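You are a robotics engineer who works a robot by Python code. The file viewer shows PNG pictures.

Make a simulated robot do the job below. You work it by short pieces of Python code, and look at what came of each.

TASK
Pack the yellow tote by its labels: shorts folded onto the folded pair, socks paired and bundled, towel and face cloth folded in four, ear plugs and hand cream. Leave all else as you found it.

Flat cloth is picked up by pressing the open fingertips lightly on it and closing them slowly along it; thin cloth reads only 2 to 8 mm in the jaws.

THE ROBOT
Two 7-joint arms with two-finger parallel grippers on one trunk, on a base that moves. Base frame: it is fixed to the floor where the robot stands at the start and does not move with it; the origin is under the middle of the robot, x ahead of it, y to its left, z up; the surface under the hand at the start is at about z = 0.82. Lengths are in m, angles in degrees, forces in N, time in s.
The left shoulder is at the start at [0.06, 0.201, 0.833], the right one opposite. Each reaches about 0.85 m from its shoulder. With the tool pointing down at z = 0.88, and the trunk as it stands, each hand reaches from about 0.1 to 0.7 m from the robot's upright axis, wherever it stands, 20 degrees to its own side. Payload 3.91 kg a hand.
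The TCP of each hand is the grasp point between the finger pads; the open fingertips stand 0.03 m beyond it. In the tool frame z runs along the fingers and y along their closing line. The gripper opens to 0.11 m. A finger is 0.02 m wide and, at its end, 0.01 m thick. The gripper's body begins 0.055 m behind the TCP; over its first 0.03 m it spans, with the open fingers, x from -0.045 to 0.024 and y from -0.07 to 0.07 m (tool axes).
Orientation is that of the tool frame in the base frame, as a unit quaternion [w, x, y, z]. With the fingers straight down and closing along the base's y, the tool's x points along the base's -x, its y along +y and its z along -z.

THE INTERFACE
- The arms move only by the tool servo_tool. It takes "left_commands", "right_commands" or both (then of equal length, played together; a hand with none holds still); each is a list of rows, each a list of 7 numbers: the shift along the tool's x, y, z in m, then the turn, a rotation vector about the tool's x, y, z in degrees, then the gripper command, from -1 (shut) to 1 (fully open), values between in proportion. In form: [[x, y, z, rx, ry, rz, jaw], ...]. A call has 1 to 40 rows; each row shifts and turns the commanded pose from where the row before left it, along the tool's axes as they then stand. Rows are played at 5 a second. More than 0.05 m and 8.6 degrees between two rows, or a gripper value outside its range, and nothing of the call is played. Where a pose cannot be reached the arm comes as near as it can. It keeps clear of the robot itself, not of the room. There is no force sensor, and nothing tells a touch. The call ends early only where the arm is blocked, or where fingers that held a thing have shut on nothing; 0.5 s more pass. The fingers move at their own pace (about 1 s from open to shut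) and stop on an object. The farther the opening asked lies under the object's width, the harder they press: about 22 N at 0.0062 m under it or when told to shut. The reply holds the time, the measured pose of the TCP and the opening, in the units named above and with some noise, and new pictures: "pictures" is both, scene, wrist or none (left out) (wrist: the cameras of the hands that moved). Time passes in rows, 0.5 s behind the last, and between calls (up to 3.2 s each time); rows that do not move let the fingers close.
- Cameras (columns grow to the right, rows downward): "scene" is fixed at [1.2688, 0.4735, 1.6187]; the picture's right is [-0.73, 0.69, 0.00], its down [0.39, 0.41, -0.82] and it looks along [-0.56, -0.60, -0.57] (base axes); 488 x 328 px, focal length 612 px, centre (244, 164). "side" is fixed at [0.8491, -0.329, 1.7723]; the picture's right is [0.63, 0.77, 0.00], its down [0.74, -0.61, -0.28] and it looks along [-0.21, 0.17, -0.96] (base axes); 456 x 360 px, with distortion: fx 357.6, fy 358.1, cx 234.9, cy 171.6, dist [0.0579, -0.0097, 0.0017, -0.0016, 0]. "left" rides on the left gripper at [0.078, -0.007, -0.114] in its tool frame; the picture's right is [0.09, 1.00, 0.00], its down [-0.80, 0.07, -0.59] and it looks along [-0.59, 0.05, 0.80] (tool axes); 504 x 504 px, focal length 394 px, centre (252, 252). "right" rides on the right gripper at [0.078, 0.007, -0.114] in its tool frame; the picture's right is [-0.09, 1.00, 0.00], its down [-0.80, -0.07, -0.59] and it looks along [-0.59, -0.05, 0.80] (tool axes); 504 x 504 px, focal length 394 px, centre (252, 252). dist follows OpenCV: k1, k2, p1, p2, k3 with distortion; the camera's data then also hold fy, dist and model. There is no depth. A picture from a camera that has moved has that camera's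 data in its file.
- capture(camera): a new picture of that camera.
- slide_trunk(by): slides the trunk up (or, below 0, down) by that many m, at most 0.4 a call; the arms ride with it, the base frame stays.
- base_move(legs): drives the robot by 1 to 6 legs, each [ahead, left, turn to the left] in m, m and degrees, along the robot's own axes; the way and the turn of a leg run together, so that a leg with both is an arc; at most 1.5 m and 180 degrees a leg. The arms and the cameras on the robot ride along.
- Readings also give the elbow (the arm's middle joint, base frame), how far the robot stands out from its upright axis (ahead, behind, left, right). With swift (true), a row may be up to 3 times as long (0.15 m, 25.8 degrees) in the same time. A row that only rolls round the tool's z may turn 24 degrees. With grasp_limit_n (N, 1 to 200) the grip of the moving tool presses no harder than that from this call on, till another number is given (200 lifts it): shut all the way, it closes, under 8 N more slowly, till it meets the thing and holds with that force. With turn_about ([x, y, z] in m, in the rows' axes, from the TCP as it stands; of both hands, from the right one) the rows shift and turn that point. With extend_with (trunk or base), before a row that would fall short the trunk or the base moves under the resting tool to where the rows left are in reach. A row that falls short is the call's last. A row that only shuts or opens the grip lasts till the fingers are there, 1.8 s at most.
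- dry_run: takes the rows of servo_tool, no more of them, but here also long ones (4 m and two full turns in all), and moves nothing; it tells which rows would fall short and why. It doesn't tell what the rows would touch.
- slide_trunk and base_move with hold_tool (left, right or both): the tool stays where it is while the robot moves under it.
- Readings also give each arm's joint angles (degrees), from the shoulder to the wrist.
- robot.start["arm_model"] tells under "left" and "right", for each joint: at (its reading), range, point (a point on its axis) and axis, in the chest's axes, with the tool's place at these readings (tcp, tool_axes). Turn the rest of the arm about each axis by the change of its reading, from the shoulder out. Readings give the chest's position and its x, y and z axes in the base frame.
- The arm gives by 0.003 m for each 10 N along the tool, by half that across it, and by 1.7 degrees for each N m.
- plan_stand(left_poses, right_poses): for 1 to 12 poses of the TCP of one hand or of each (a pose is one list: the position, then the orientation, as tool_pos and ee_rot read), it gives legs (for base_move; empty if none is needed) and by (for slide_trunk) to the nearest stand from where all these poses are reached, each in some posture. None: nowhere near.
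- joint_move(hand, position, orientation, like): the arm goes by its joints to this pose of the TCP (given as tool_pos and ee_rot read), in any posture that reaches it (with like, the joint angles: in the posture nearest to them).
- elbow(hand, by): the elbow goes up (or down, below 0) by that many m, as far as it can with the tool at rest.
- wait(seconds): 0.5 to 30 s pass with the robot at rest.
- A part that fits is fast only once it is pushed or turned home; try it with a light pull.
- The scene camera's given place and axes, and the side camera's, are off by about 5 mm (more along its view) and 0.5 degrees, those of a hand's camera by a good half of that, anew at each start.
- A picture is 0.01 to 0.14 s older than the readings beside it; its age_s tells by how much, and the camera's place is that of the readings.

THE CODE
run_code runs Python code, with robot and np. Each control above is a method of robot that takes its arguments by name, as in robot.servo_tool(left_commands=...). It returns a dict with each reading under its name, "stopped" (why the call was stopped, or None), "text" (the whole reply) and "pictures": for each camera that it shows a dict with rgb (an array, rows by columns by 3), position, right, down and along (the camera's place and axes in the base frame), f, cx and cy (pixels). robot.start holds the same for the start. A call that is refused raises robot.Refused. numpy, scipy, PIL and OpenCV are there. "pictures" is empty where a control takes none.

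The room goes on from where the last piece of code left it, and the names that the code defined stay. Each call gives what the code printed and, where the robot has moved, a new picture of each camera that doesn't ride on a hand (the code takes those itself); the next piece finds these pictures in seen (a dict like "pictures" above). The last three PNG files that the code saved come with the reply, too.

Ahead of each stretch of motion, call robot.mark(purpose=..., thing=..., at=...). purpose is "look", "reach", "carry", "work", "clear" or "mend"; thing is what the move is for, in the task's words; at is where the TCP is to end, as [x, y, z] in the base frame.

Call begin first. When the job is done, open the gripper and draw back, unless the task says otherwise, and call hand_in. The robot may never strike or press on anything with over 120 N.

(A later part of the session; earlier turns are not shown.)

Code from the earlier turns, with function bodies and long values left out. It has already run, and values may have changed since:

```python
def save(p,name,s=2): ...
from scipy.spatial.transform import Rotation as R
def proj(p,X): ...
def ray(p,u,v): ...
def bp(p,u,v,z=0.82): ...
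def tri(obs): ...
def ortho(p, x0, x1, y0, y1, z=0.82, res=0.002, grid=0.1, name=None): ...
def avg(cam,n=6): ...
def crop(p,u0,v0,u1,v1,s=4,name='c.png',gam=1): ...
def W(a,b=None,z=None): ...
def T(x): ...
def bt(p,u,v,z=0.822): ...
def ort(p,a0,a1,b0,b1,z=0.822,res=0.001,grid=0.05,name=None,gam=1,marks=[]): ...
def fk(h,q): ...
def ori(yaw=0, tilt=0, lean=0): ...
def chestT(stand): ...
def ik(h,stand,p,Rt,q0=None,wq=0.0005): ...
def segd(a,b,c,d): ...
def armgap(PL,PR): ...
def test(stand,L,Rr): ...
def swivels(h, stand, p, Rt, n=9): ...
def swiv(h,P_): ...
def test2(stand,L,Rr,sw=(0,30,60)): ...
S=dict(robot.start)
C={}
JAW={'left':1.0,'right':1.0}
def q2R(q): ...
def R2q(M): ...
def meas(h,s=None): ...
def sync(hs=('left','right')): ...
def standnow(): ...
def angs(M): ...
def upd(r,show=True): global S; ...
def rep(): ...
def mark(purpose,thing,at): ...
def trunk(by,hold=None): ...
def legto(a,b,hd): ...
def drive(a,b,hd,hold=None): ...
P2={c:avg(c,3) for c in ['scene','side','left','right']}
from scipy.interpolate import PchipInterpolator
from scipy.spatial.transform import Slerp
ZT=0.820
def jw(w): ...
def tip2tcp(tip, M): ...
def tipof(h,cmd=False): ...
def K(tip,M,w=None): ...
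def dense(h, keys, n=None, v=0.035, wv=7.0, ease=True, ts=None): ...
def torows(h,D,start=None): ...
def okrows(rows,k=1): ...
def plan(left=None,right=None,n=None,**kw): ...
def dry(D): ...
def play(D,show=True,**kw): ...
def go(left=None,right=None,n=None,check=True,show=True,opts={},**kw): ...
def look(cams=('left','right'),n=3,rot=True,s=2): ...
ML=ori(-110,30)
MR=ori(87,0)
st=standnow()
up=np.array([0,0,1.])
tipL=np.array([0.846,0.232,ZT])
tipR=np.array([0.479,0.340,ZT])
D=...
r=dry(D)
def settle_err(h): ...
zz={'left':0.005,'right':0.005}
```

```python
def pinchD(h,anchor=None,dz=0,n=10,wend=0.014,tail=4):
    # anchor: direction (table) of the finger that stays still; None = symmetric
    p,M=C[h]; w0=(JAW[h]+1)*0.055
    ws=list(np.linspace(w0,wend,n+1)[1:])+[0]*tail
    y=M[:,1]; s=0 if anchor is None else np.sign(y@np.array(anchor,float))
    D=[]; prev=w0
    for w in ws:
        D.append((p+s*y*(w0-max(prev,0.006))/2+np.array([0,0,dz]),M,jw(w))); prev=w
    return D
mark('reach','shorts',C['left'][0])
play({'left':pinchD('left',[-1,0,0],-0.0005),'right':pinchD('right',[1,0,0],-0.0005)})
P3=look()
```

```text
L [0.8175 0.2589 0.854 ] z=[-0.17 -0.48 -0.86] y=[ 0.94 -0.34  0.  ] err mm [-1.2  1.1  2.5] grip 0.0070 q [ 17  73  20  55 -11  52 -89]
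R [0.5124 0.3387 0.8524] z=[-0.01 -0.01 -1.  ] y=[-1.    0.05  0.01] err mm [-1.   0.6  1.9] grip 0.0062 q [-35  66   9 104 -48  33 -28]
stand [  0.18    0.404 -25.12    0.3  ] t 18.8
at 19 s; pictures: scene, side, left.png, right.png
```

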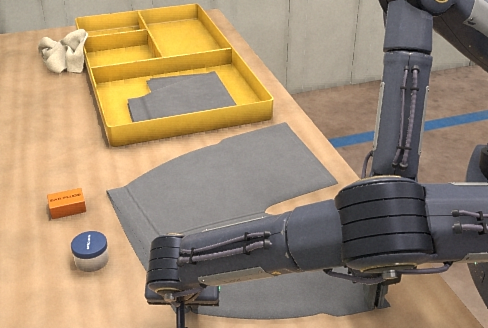

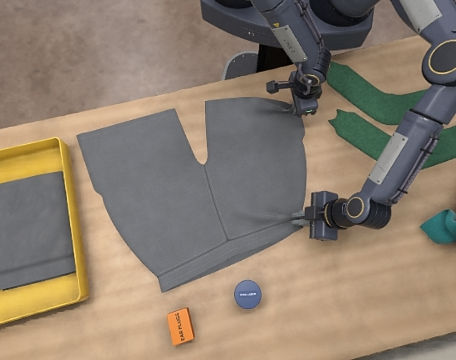

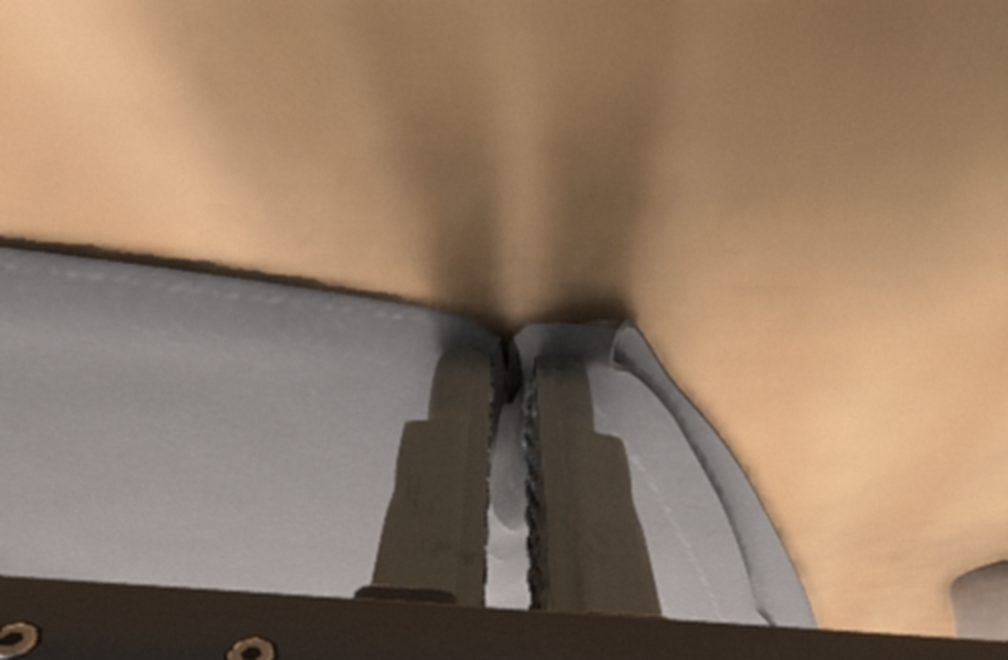

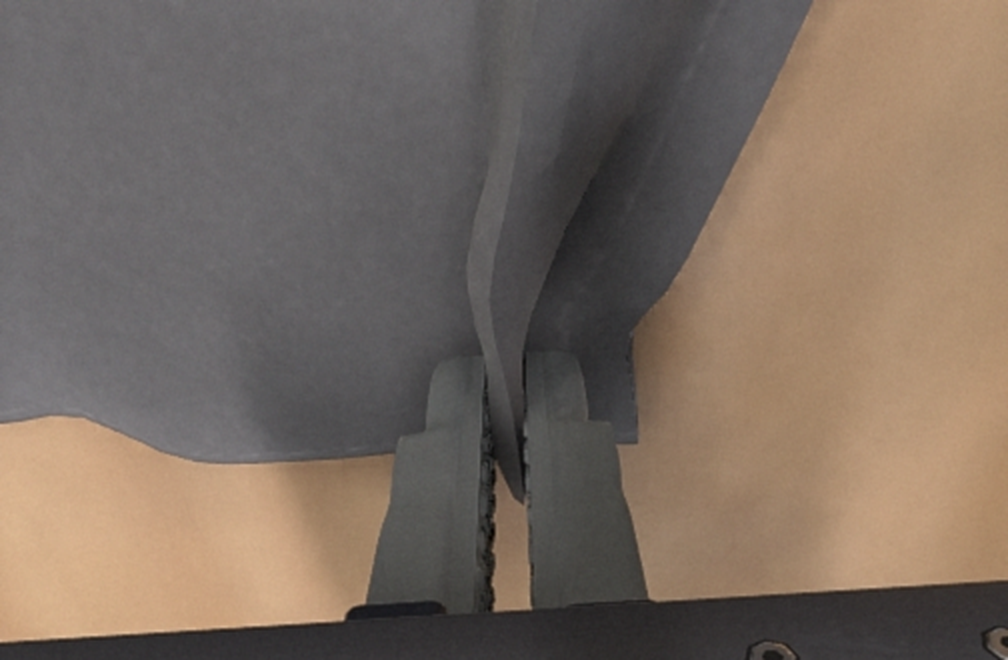

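```python
Q={c:avg(c,4) for c in ['scene','side']}
ort(Q['side'],0.36,1.0,-0.4,0.45,z=0.824,res=0.0008,name='o1.png')
ort(Q['scene'],0.36,1.0,-0.4,0.45,z=0.824,res=0.0008,name='o2.png')
```

```text
at 19 s; pictures: o1.png, o2.png
```

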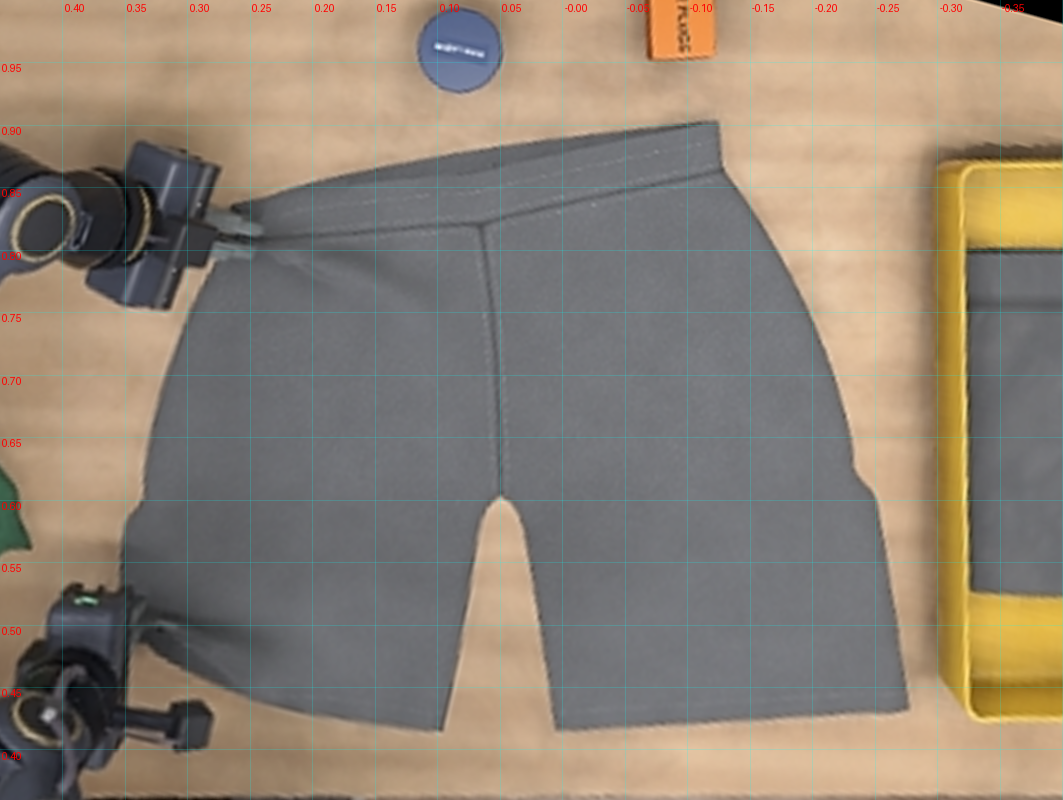

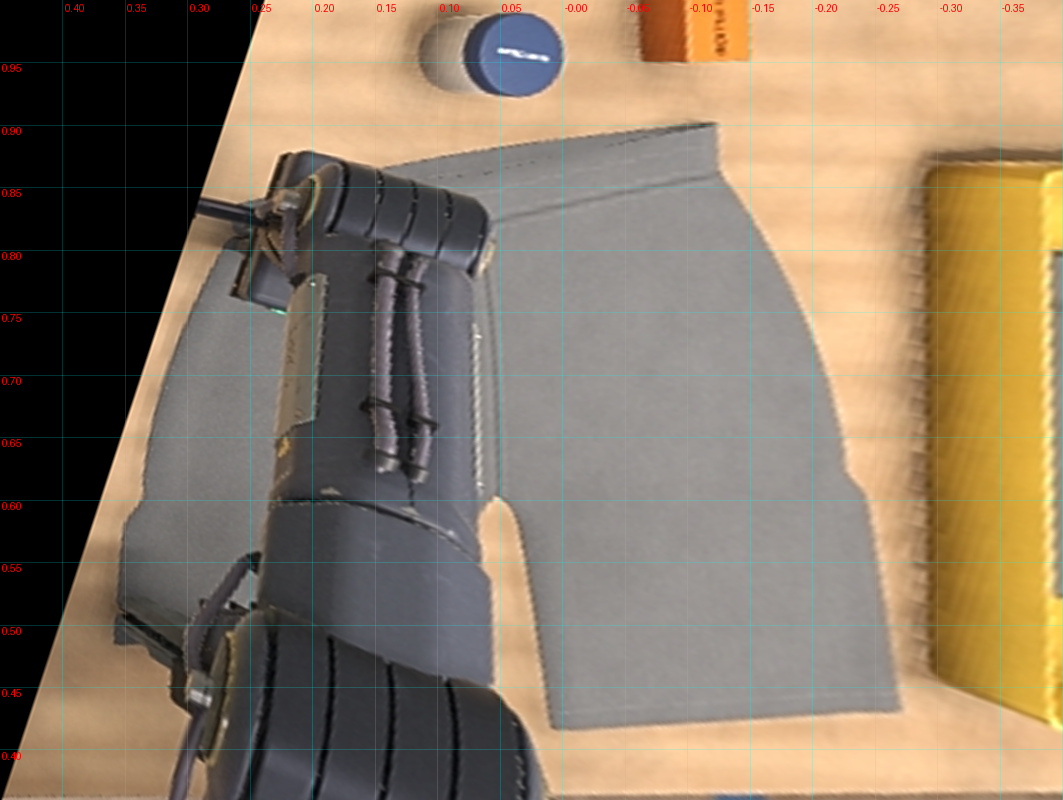

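```python
print(tipof('left'),tipof('right'))
st=standnow()
FL=0.058; FR=0.047  # fold line at far / near hand
L1=K([0.815,FL+0.115,ZT+0.135],ori(-97,22)); R1=K([0.518,FR+0.125,ZT+0.255],ori(90,0))
print('A apex');test2(st,L1[:2],R1[:2])
L2=K([0.815,FL-0.125,ZT+0.135],ori(-97,22)); R2=K([0.518,FR-0.115,ZT+0.255],ori(90,0))
for a,b,hd in[(0.18,0.165,-25),(0.18,0.05,-25),(0.18,0.0,-25),(0.19,-0.03,-25),(0.20,-0.05,-15)]:
    print((a,b,hd));s2=(a,b,hd,0.3);test2(s2,L2[:2],R2[:2])
    for t in(15,0,-15,-30): test2(s2,K([0.818,-0.141,ZT+0.02],ori(-70,t))[:2],K([0.529,-0.246,ZT+0.02],ori(96,20))[:2])
```

```text
[0.8125 0.2447 0.8231] [0.5122 0.3385 0.8223]
A apex
  ext [np.float64(0.591), np.float64(0.411)] [(0, np.float64(0.124)), (30, np.float64(0.153)), (60, np.float64(0.153))] [ -2.  65.  11.  49. -11.  60. -61.] [-10.  27.  23. 102. -29.  68. -68.]
(0.18, 0.165, -25)
  ext [np.float64(0.592), np.float64(0.411)] [(0, np.float64(0.124)), (30, np.float64(0.153)), (60, np.float64(0.153))] [ -3.  65.  11.  49. -11.  60. -61.] [-10.  26.  23. 102. -29.  68. -68.]
  ext [np.float64(0.631), np.float64(0.487)] [(0, np.float64(0.153)), (30, np.float64(0.153)), (60, np.float64(0.153))] [-10.  88.  10.  28. -25.  58. -25.] [  21.   55.   13.   83.  -19.   54. -119.]
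  unreachable 0 9
  unreachable 0 9
  unreachable 0 9
(0.18, 0.05, -25)
  ext [np.float64(0.543), np.float64(0.419)] [(0, np.float64(0.077)), (30, np.float64(0.152)), (60, np.float64(0.153))] [  9.  53.  12.  67. -11.  55. -70.] [-24.  33.  26. 100. -29.  68. -51.]
  ext [np.float64(0.564), np.float64(0.43)] [(0, np.float64(0.153)), (30, np.float64(0.153)), (60, np.float64(0.153))] [  1.  70.  10.  60. -29.  43. -26.] [  10.   54.   12.   97.  -19.   41. -106.]
  ext [np.float64(0.612), np.float64(0.43)] [(0, np.float64(0.153)), (30, np.float64(0.153)), (60, np.float64(0.153))] [ -4.  80.  10.  39. -33.  67. -24.] [  10.   54.   12.   97.  -19.   41. -106.]
  unreachable 0 9
  unreachable 0 9
(0.18, 0.0, -25)
  ext [np.float64(0.527), np.float64(0.433)] [(0, np.float64(0.052)), (30, np.float64(0.126)), (60, np.float64(0.153))] [ 15.  49.  13.  72. -10.  54. -74.] [-31.  38.  26.  97. -29.  69. -45.]
  ext [np.float64(0.54), np.float64(0.413)] [(0, np.float64(0.153)), (30, np.float64(0.153)), (60, np.float64(0.153))] [  6.  65.  11.  68. -29.  40. -28.] [  5.  55.  12. 101. -20.  37. -99.]
  ext [np.float64(0.585), np.float64(0.413)] [(0, np.float64(0.153)), (30, np.float64(0.153)), (60, np.float64(0.153))] [  1.  73.  10.  52. -35.  61. -24.] [  5.  55.  12. 101. -20.  37. -99.]
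  ext [np.float64(0.634), np.float64(0.413)] [(0, np.float64(0.153)), (30, np.float64(0.153)), (60, np.float64(0.153))] [ -5.  86.  10.  26. -39.  86. -27.] [  5.  55.  12. 101. -20.  37. -99.]
  unreachable 0 9
(0.19, -0.03, -25)
  ext [np.float64(0.511), np.float64(0.435)] [(0, np.float64(0.038)), (30, np.float64(0.109)), (60, np.float64(0.137))] [ 19.  45.  14.  77. -10.  53. -77.] [-34.  39.  28.  96. -29.  69. -40.]
  ext [np.float64(0.518), np.float64(0.395)] [(0, np.float64(0.153)), (30, np.float64(0.153)), (60, np.float64(0.153))] [  9.  62.  11.  74. -31.  37. -28.] [  2.  55.  12. 105. -21.  33. -94.]
  ext [np.float64(0.562), np.float64(0.395)] [(0, np.float64(0.153)), (30, np.float64(0.153)), (60, np.float64(0.153))] [  4.  68.  10.  61. -36.  57. -23.] [  2.  55.  12. 105. -21.  33. -94.]
  ext [np.float64(0.609), np.float64(0.395)] [(0, np.float64(0.153)), (30, np.float64(0.153)), (60, np.float64(0.153))] [ -2.  79.  10.  41. -40.  79. -24.] [  2.  55.  12. 105. -21.  33. -94.]
  unreachable 0 9
(0.2, -0.05, -15)
  ext [np.float64(0.53), np.float64(0.407)] [(0, np.float64(0.036)), (30, np.float64(0.108)), (60, np.float64(0.14))] [  8.  51.  13.  71. -10.  56. -78.] [-29.  34.  29. 102. -29.  68. -33.]
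  ext [np.float64(0.537), np.float64(0.346)] [(0, np.float64(0.153)), (30, np.float64(0.153)), (60, np.float64(0.153))] [  0.  67.  11.  69. -29.  40. -32.] [ 11.  49.  13. 116. -26.  26. -88.]
  ext [np.float64(0.579), np.float64(0.346)] [(0, np.float64(0.153)), (30, np.float64(0.153)), (60, np.float64(0.153))] [ -6.  74.  10.  54. -35.  60. -26.] [ 11.  49.  13. 116. -26.  26. -88.]
  ext [np.float64(0.626), np.float64(0.346)] [(0, np.float64(0.153)), (30, np.float64(0.153)), (60, np.float64(0.153))] [-11.  87.  10.  31. -39.  83. -28.] [ 11.  49.  13. 116. -26.  26. -88.]
  unreachable 0 9
at 19 s; pictures: none, as the robot has not moved
```

```python
Lk=[K([0.813,FL+0.180,ZT+0.045],ori(-107,28)),K([0.814,FL+0.152,ZT+0.098],ori(-102,25)),L1]
Rk=[K([0.513,FR+0.272,ZT+0.085],ori(88,0)),K([0.515,FR+0.215,ZT+0.185],ori(89,0)),R1]
D=plan(Lk,Rk,n=16,ts=[0.27,0.65,1.0])
r=dry(D)
if 'every row' in r['text']:
    mark('work','shorts',R1[0])
    play(D); P3=look()
```

```text
DRY 16 rows: every row is in reach
L [0.8154 0.1852 0.9874] z=[-0.05 -0.37 -0.93] y=[ 0.99 -0.12 -0.  ] err mm [-1.   1.   0.8] grip 0.0044 q [ -1  63  12  52 -13  59 -61]
R [0.5177 0.172  1.1055] z=[-0.01 -0.01 -1.  ] y=[-1.    0.    0.01] err mm [-0.3 -0.   0.5] grip 0.0062 q [-12  27  23 101 -29  69 -67]
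stand [  0.18    0.404 -25.12    0.3  ] t 23.1
at 24 s; pictures: scene, side, left.png, right.png
```

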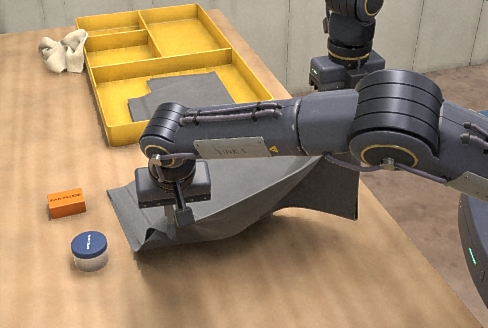

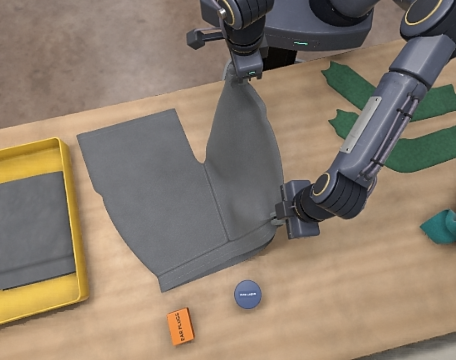

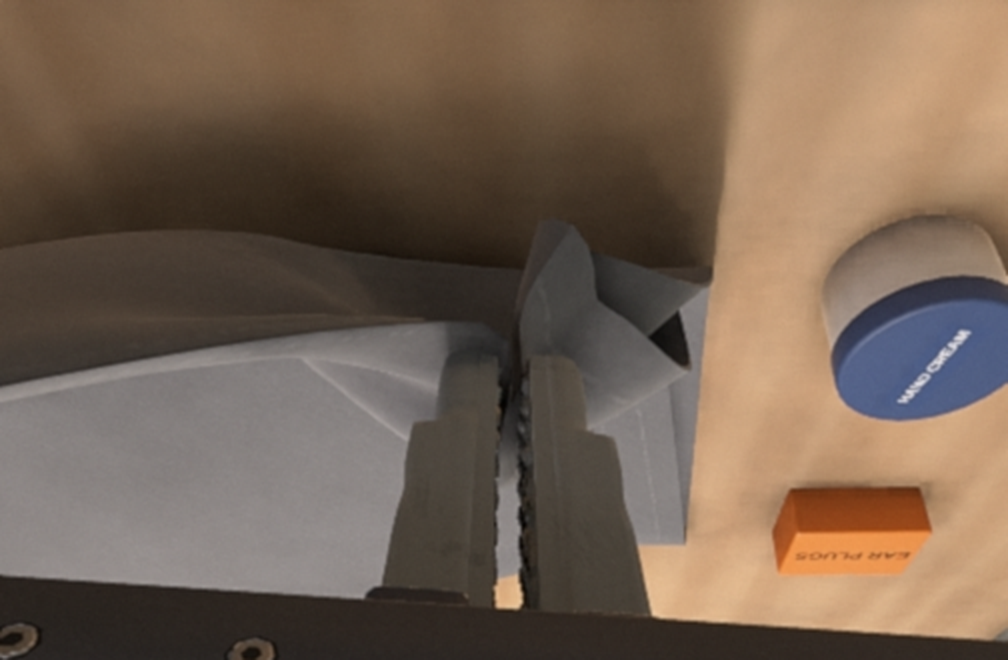

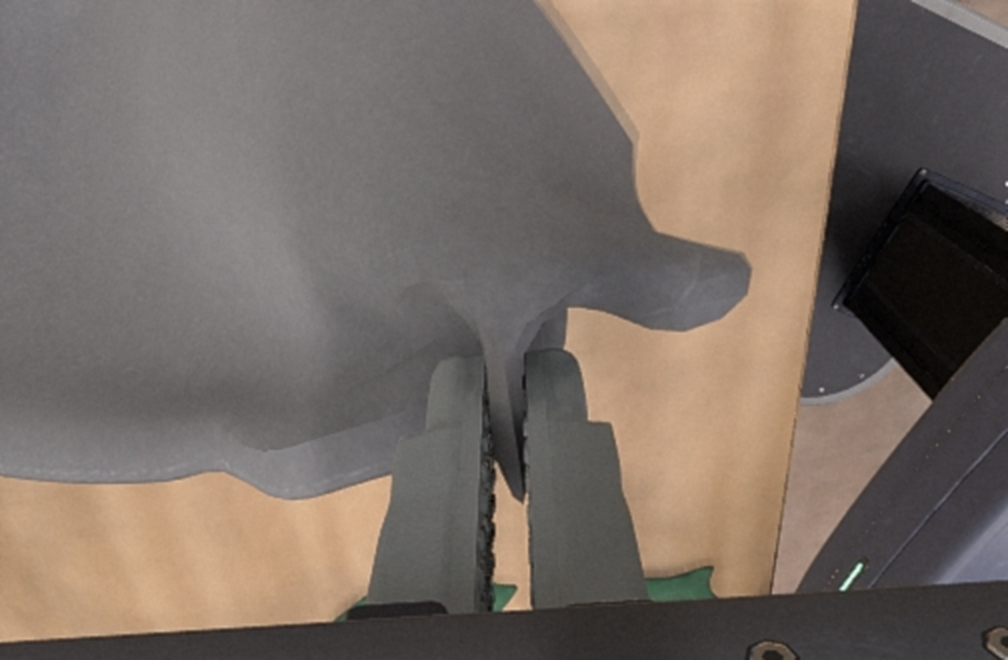

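```python
mark('work','shorts',R2[0])
st=standnow()
r=drive(st[0]+0.002,st[1]-0.235,st[2])
P3=look()
```

```text
leg [ 0.102 -0.212  0.   ]
L [ 0.8156 -0.0498  0.9872] z=[-0.05 -0.37 -0.93] y=[ 0.99 -0.12 -0.  ] err mm [0. 0. 0.] grip 0.0044 q [ -1  63  12  52 -13  60 -61]
R [ 0.518  -0.0629  1.1054] z=[-0.01 -0.01 -1.  ] y=[-1.    0.01  0.01] err mm [0. 0. 0.] grip 0.0062 q [-12  27  23 101 -29  69 -67]
stand [  0.18    0.167 -25.82    0.3  ] t 26.0
at 27 s; pictures: scene, side, left.png, right.png
```

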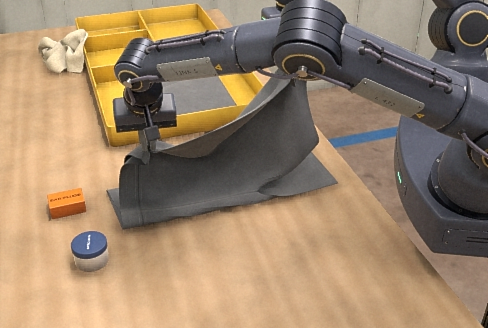

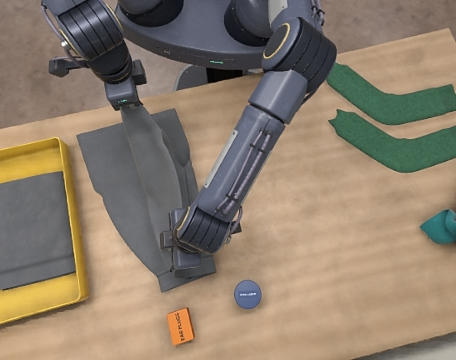

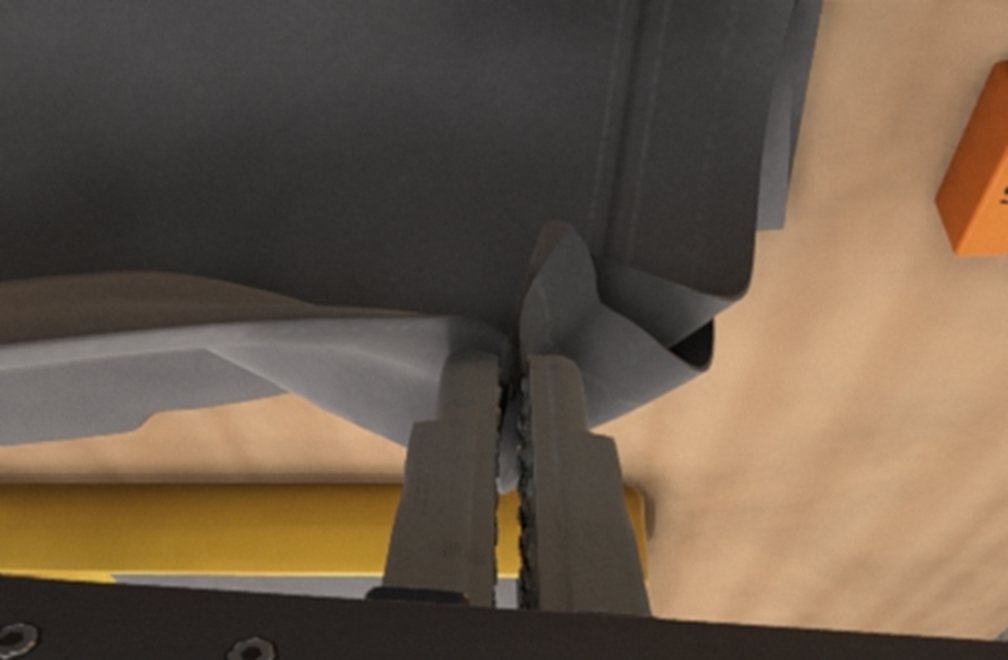

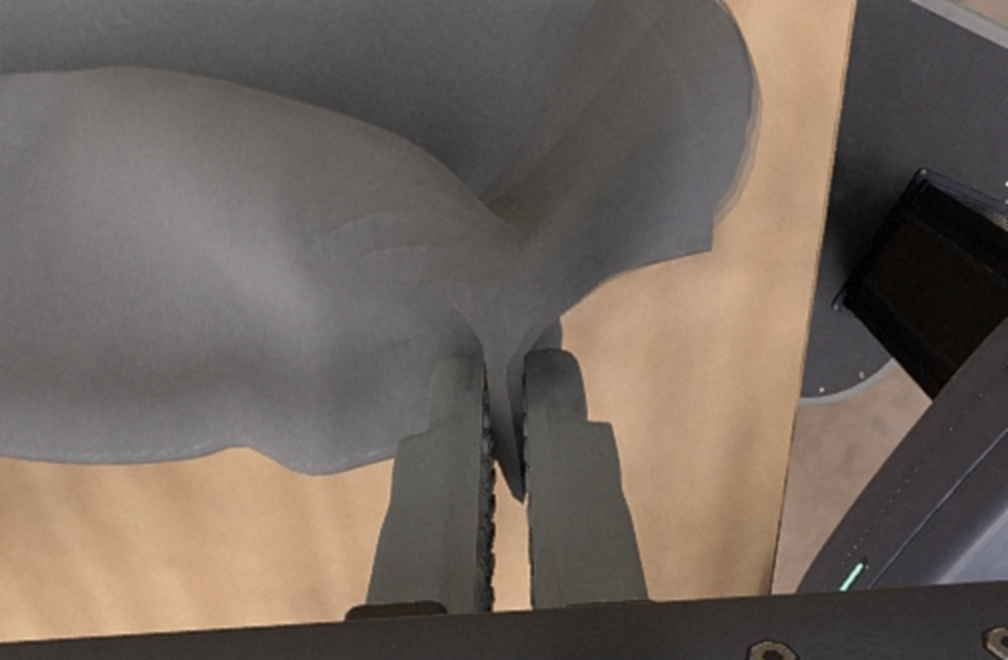

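```python
print(S['chest position'],S['chest axes'],S['robot x, y, heading'])
r=drive(0.19,-0.01,-22,hold='both')
print(r['text'])
Q=look(('scene','side'))
```

```text
[0.2346, 0.0739, 1.1322] [[0.6329, -0.7742, -0.0027], [0.7742, 0.6329, 0.0001], [0.0016, -0.0022, 1.0]] [0.2342, 0.0752, -50.9]
leg [ 0.081 -0.158  3.82 ]
L [ 0.8158 -0.0508  0.9866] z=[-0.05 -0.37 -0.93] y=[ 0.99 -0.12 -0.01] err mm [ 0.2 -1.  -0.6] grip 0.0044 q [ 14  49  15  73 -12  55 -74]
R [ 0.5191 -0.064   1.1049] z=[-0.01  0.   -1.  ] y=[-1.    0.01  0.01] err mm [ 1.1 -1.1 -0.5] grip 0.0062 q [-32  36  26  99 -28  69 -41]
stand [  0.188  -0.011 -21.92    0.3  ] t 32.5
clock: 32.5
left_tool_pos: [0.7174, -0.3918, 0.9866]
left_ee_rot: [0.089, 0.859, 0.476, -0.169]
left_grip_width: 0.0044
left_joint angles: [14.0, 48.6, 15.0, 73.2, -11.7, 54.6, -74.2]
left_elbow: [0.62, -0.084, 1.321]
right_tool_pos: [0.443, -0.278, 1.1049]
right_ee_rot: [-0.002, -0.534, 0.846, 0.004]
right_grip_width: 0.0062
right_joint angles: [-31.6, 35.5, 25.8, 99.3, -27.8, 68.6, -41.1]
right_elbow: [0.176, -0.392, 1.426]
trunk travel left (down, up): [-0.576, 0.014]
robot x, y, heading: [0.1654, -0.0895, -47.0]
stands out: [0.65, 0.29, 0.41, 0.3]
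chest position: [0.1686, -0.092, 1.1322]
chest axes: [[0.6836, -0.7299, -0.0026], [0.7299, 0.6836, -0.0007], [0.0022, -0.0014, 1.0]]
at 33 s; pictures: scene, side, scene.png, side.png
```

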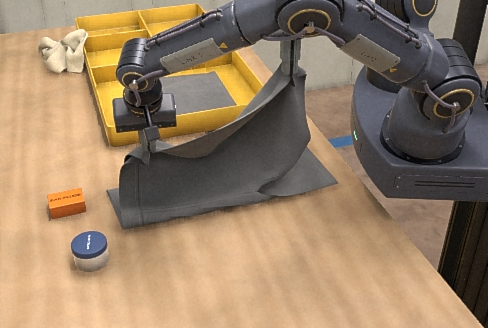

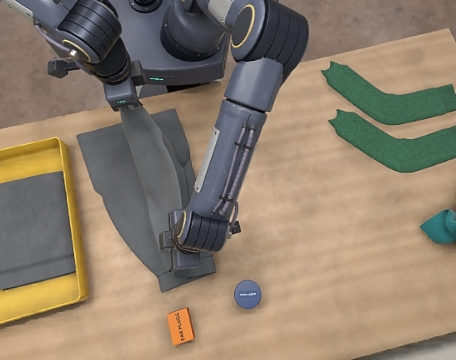

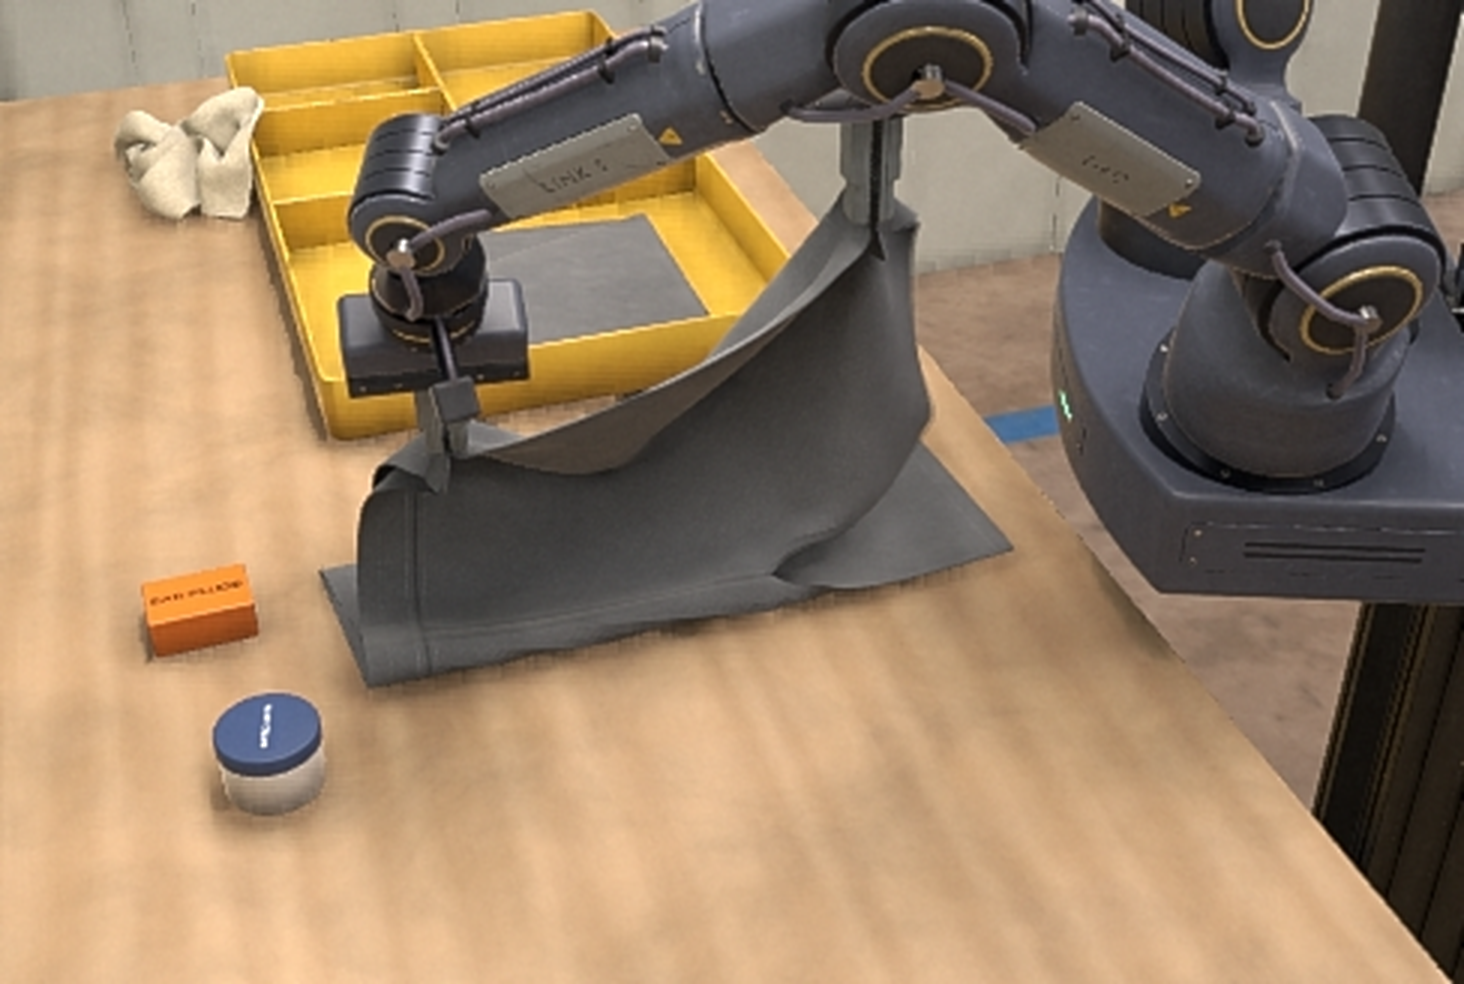

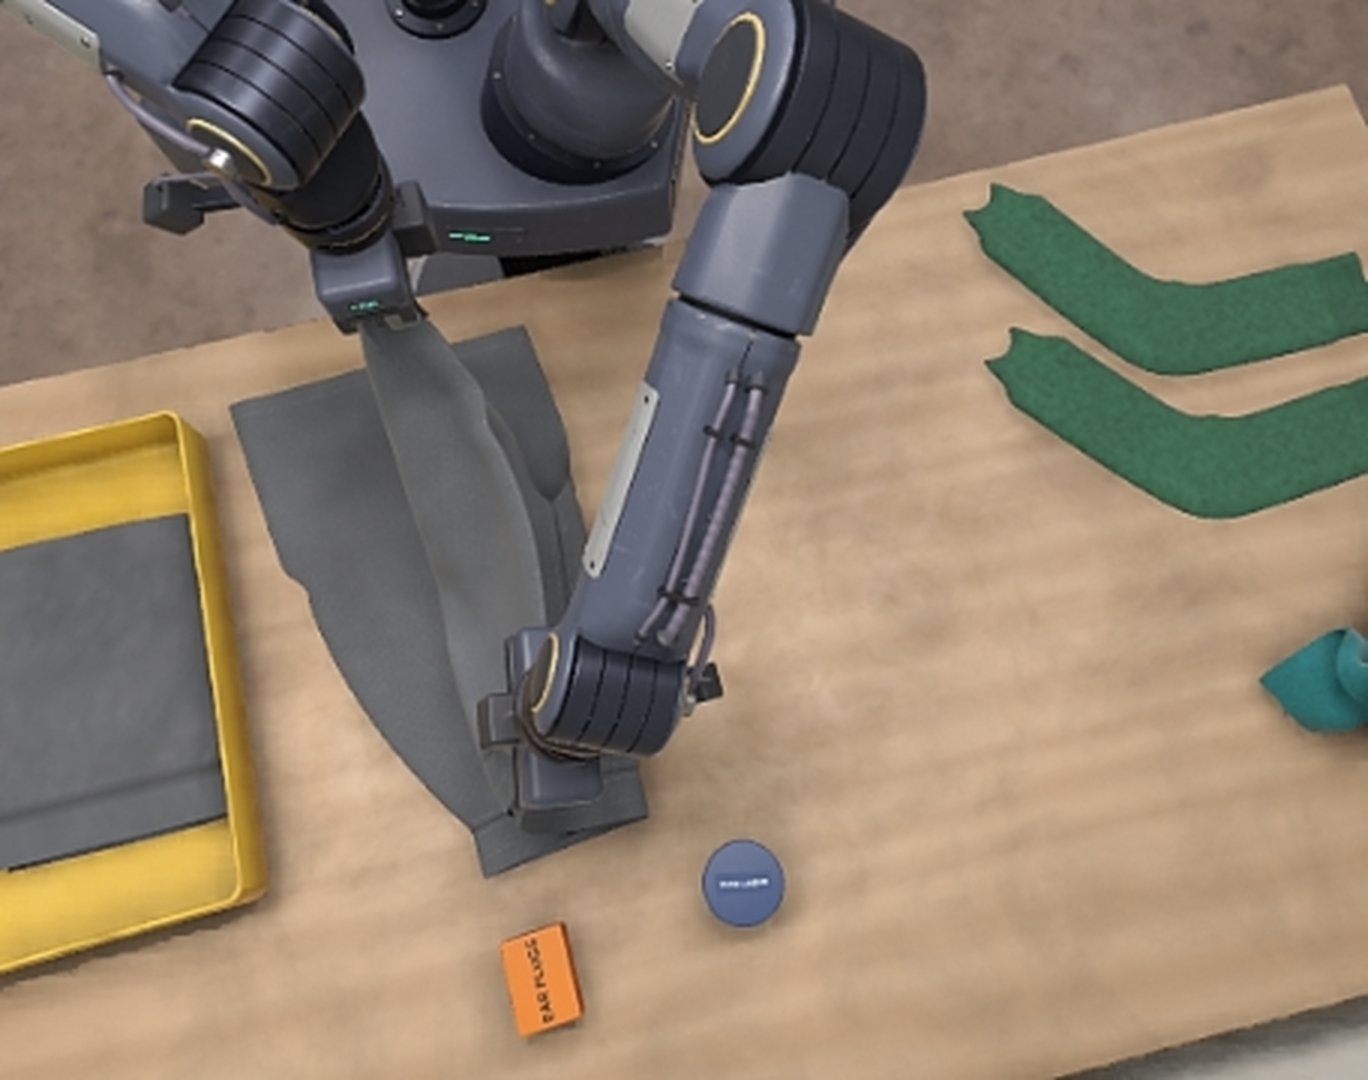

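```python
Q.update(look(('right',)))
crop(Q['scene'],230,40,350,210,7,'c.png',0.7)
for uv in[(712/2,250/2),(755/2,95/2)]:
  for sv in[(930/3,412/3),(920/3,440/3)]:
    X,e=tri([(Q['right'],*uv),(Q['scene'],*sv)]); print(uv,sv,T(X),e)
```

```text
(356.0, 125.0) (310.0, 137.33333333333334) [ 0.4554 -0.0406  0.9254] [array([-17.9,  -4.4]), array([ 6.1, -1.9])]
(356.0, 125.0) (306.6666666666667, 146.66666666666666) [ 0.4574 -0.036   0.9071] [array([-24.9,  -5.8]), array([ 8.9, -2.8])]
(377.5, 47.5) (310.0, 137.33333333333334) [ 0.4351 -0.0852  0.8944] [array([-17. ,  -3.7]), array([ 5.5, -1.7])]
(377.5, 47.5) (306.6666666666667, 146.66666666666666) [ 0.4359 -0.083   0.8734] [array([-24.5,  -4.9]), array([ 8.2, -2.5])]
at 33 s; pictures: right.png, c.png
```

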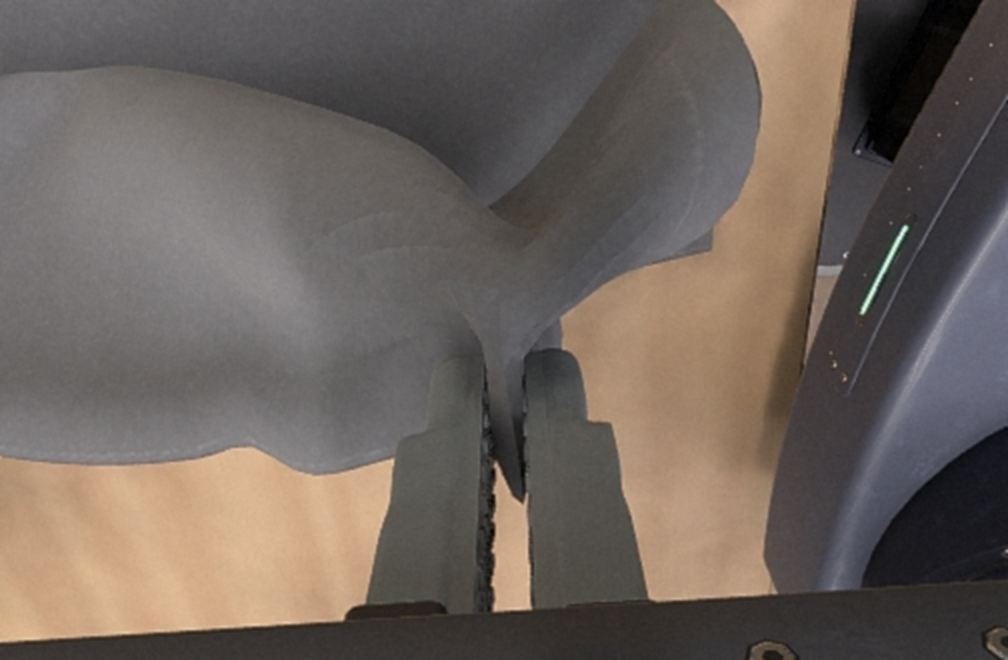

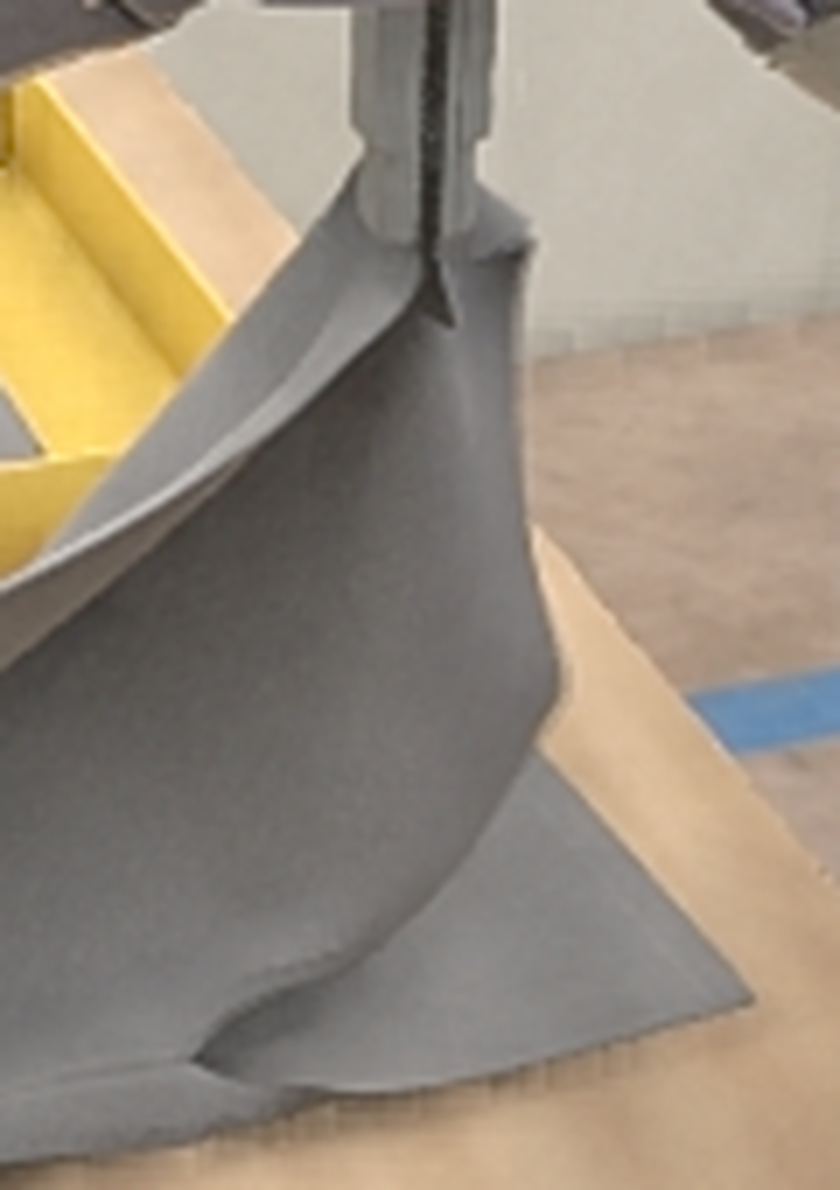

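```python
Lk=[K([0.815,-0.05,ZT+0.145],ori(-88,-15))]
Rk=[K([0.514,-0.035,ZT+0.27],ori(90,60))]
test2(standnow(),Lk[0][:2],Rk[0][:2])
D=plan(Lk,Rk,n=10)
r=dry(D)
if 'every row' in r['text']:
    play(D); Q=look(('right','scene','side'))
```

```text
ext [np.float64(0.569), np.float64(0.357)] [(0, np.float64(0.08)), (30, np.float64(0.1)), (60, np.float64(0.108))] [ -2.  59.  12.  58. -42.  81. -42.] [  -5.   32.   21.  113.   42.   49. -116.]
DRY 10 rows: every row is in reach
L [ 0.8147 -0.0588  0.9964] z=[-0.01  0.26 -0.97] y=[ 1.    0.04 -0.01] err mm [-0.5 -1.  -0.2] grip 0.0044 q [-10  58  -4  59 -29  77 -47]
R [ 0.5147 -0.0616  1.1129] z=[ 0.    0.87 -0.49] y=[-1.  0. -0.] err mm [ 0.7 -0.6 -0.8] grip 0.0062 q [ 20  44  56 114  12  39 -90]
stand [  0.188  -0.011 -21.92    0.3  ] t 36.5
at 37 s; pictures: scene, side, right.png, scene.png, side.png
```

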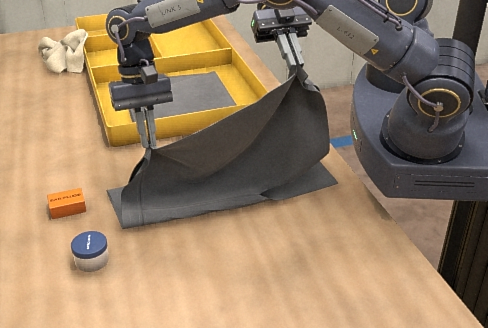

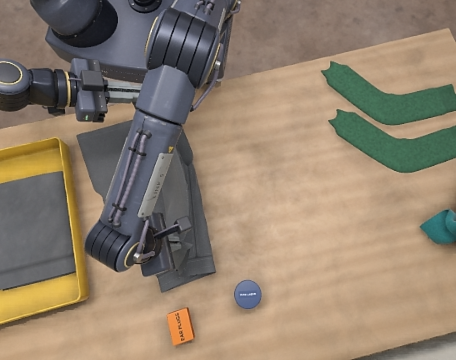

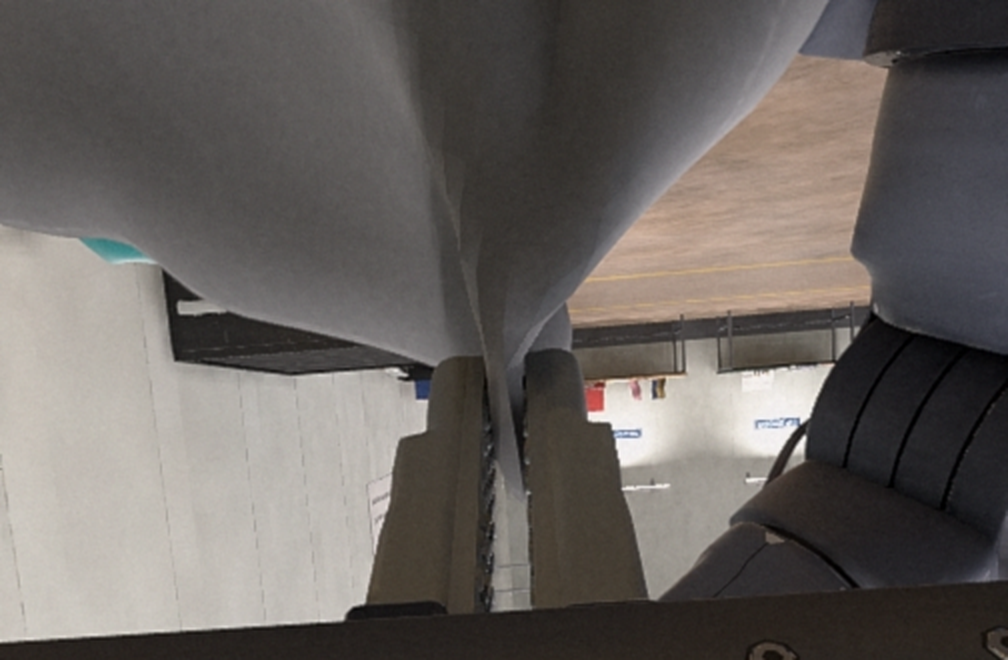

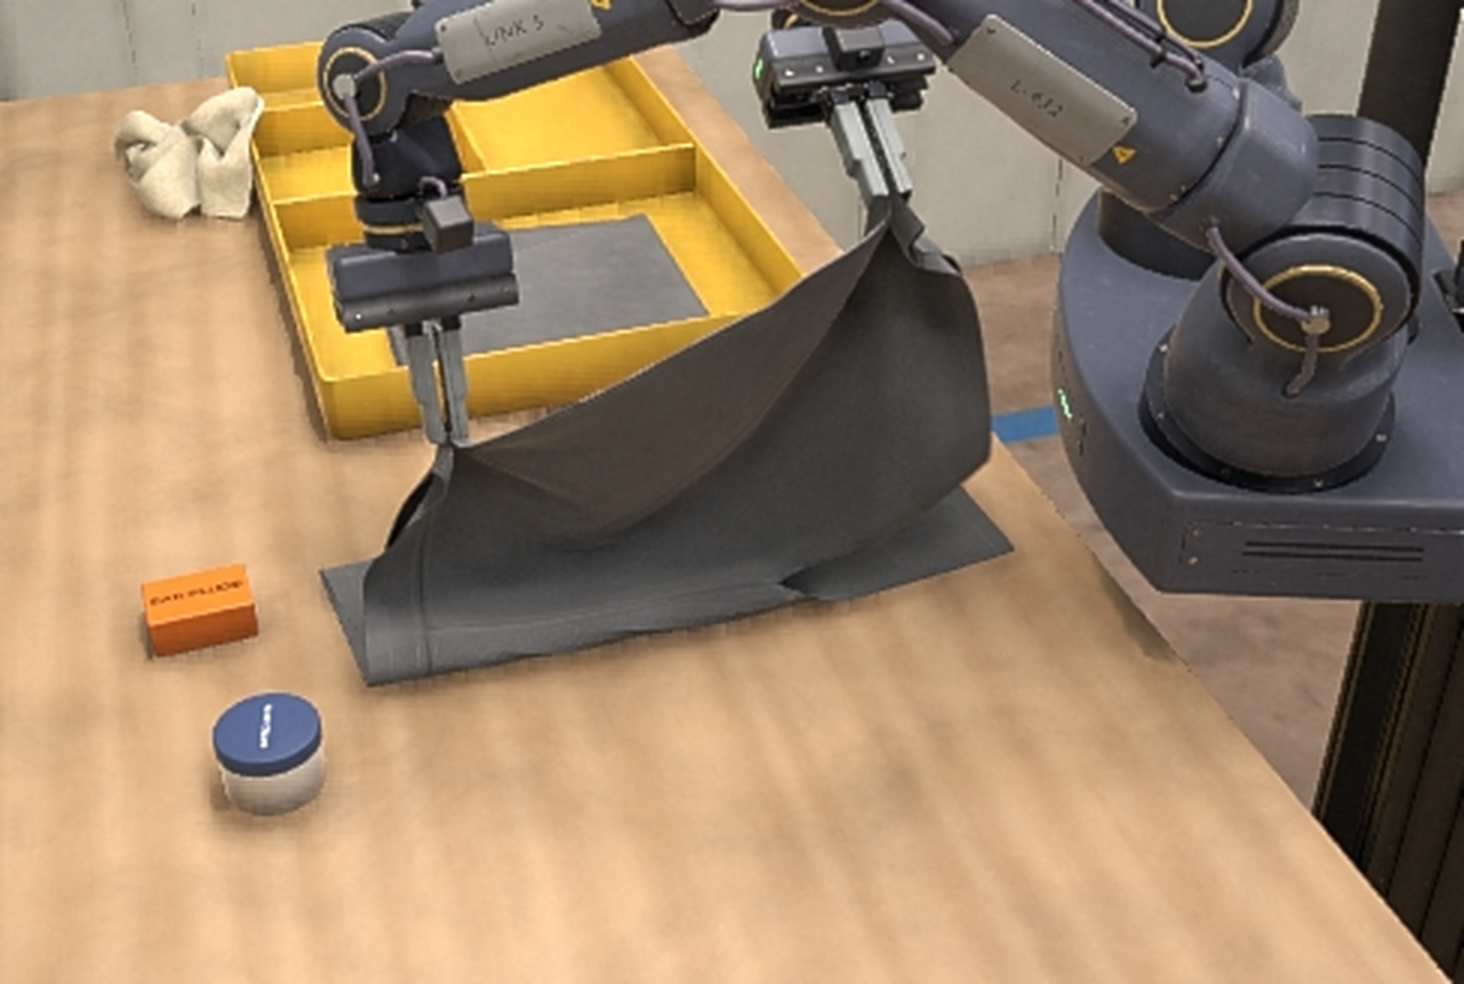

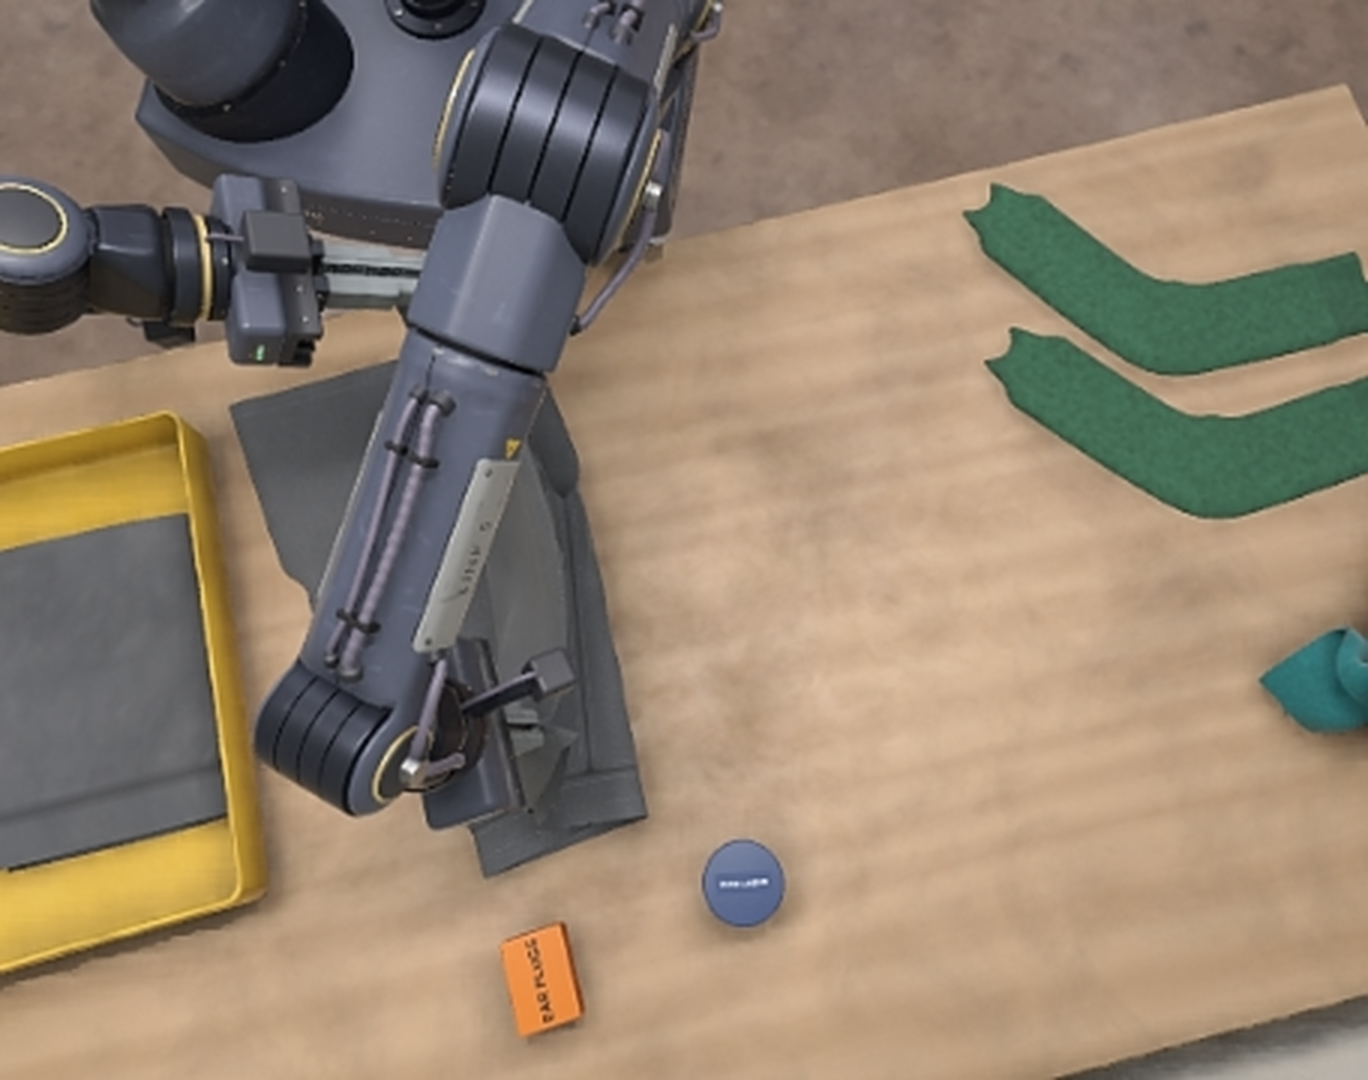

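```python
Lk=[K([0.816,-0.068,ZT+0.118],ori(-86,-15)),K([0.818,-0.105,ZT+0.072],ori(-82,-15)),K([0.82,-0.132,ZT+0.028],ori(-78,-15))]
Rk=[K([0.512,-0.055,ZT+0.195],ori(90,60)),K([0.518,-0.15,ZT+0.125],ori(91,58)),K([0.526,-0.243,ZT+0.05],ori(93,55))]
D=plan(Lk,Rk,n=18,ts=[0.28,0.63,1])
r=dry(D)
if 'every row' in r['text']:
    mark('work','shorts',Rk[-1][0])
    play(D); Q=look(('left','scene','side'))
```

```text
DRY 18 rows: every row is in reach
L [ 0.821  -0.142   0.8791] z=[-0.06  0.25 -0.97] y=[ 0.98  0.21 -0.01] err mm [-0.6 -2.4 -0.5] grip 0.0044 q [-11  82  -5  35 -26  79 -36]
R [ 0.5282 -0.2665  0.8941] z=[-0.04  0.82 -0.56] y=[-1.   -0.05  0.  ] err mm [ 0.9  1.  -1.3] grip 0.0062 q [  39   65   36   95   -9   57 -116]
stand [  0.188  -0.011 -21.92    0.3  ] t 41.7
at 42 s; pictures: scene, side, left.png, scene.png, side.png
```

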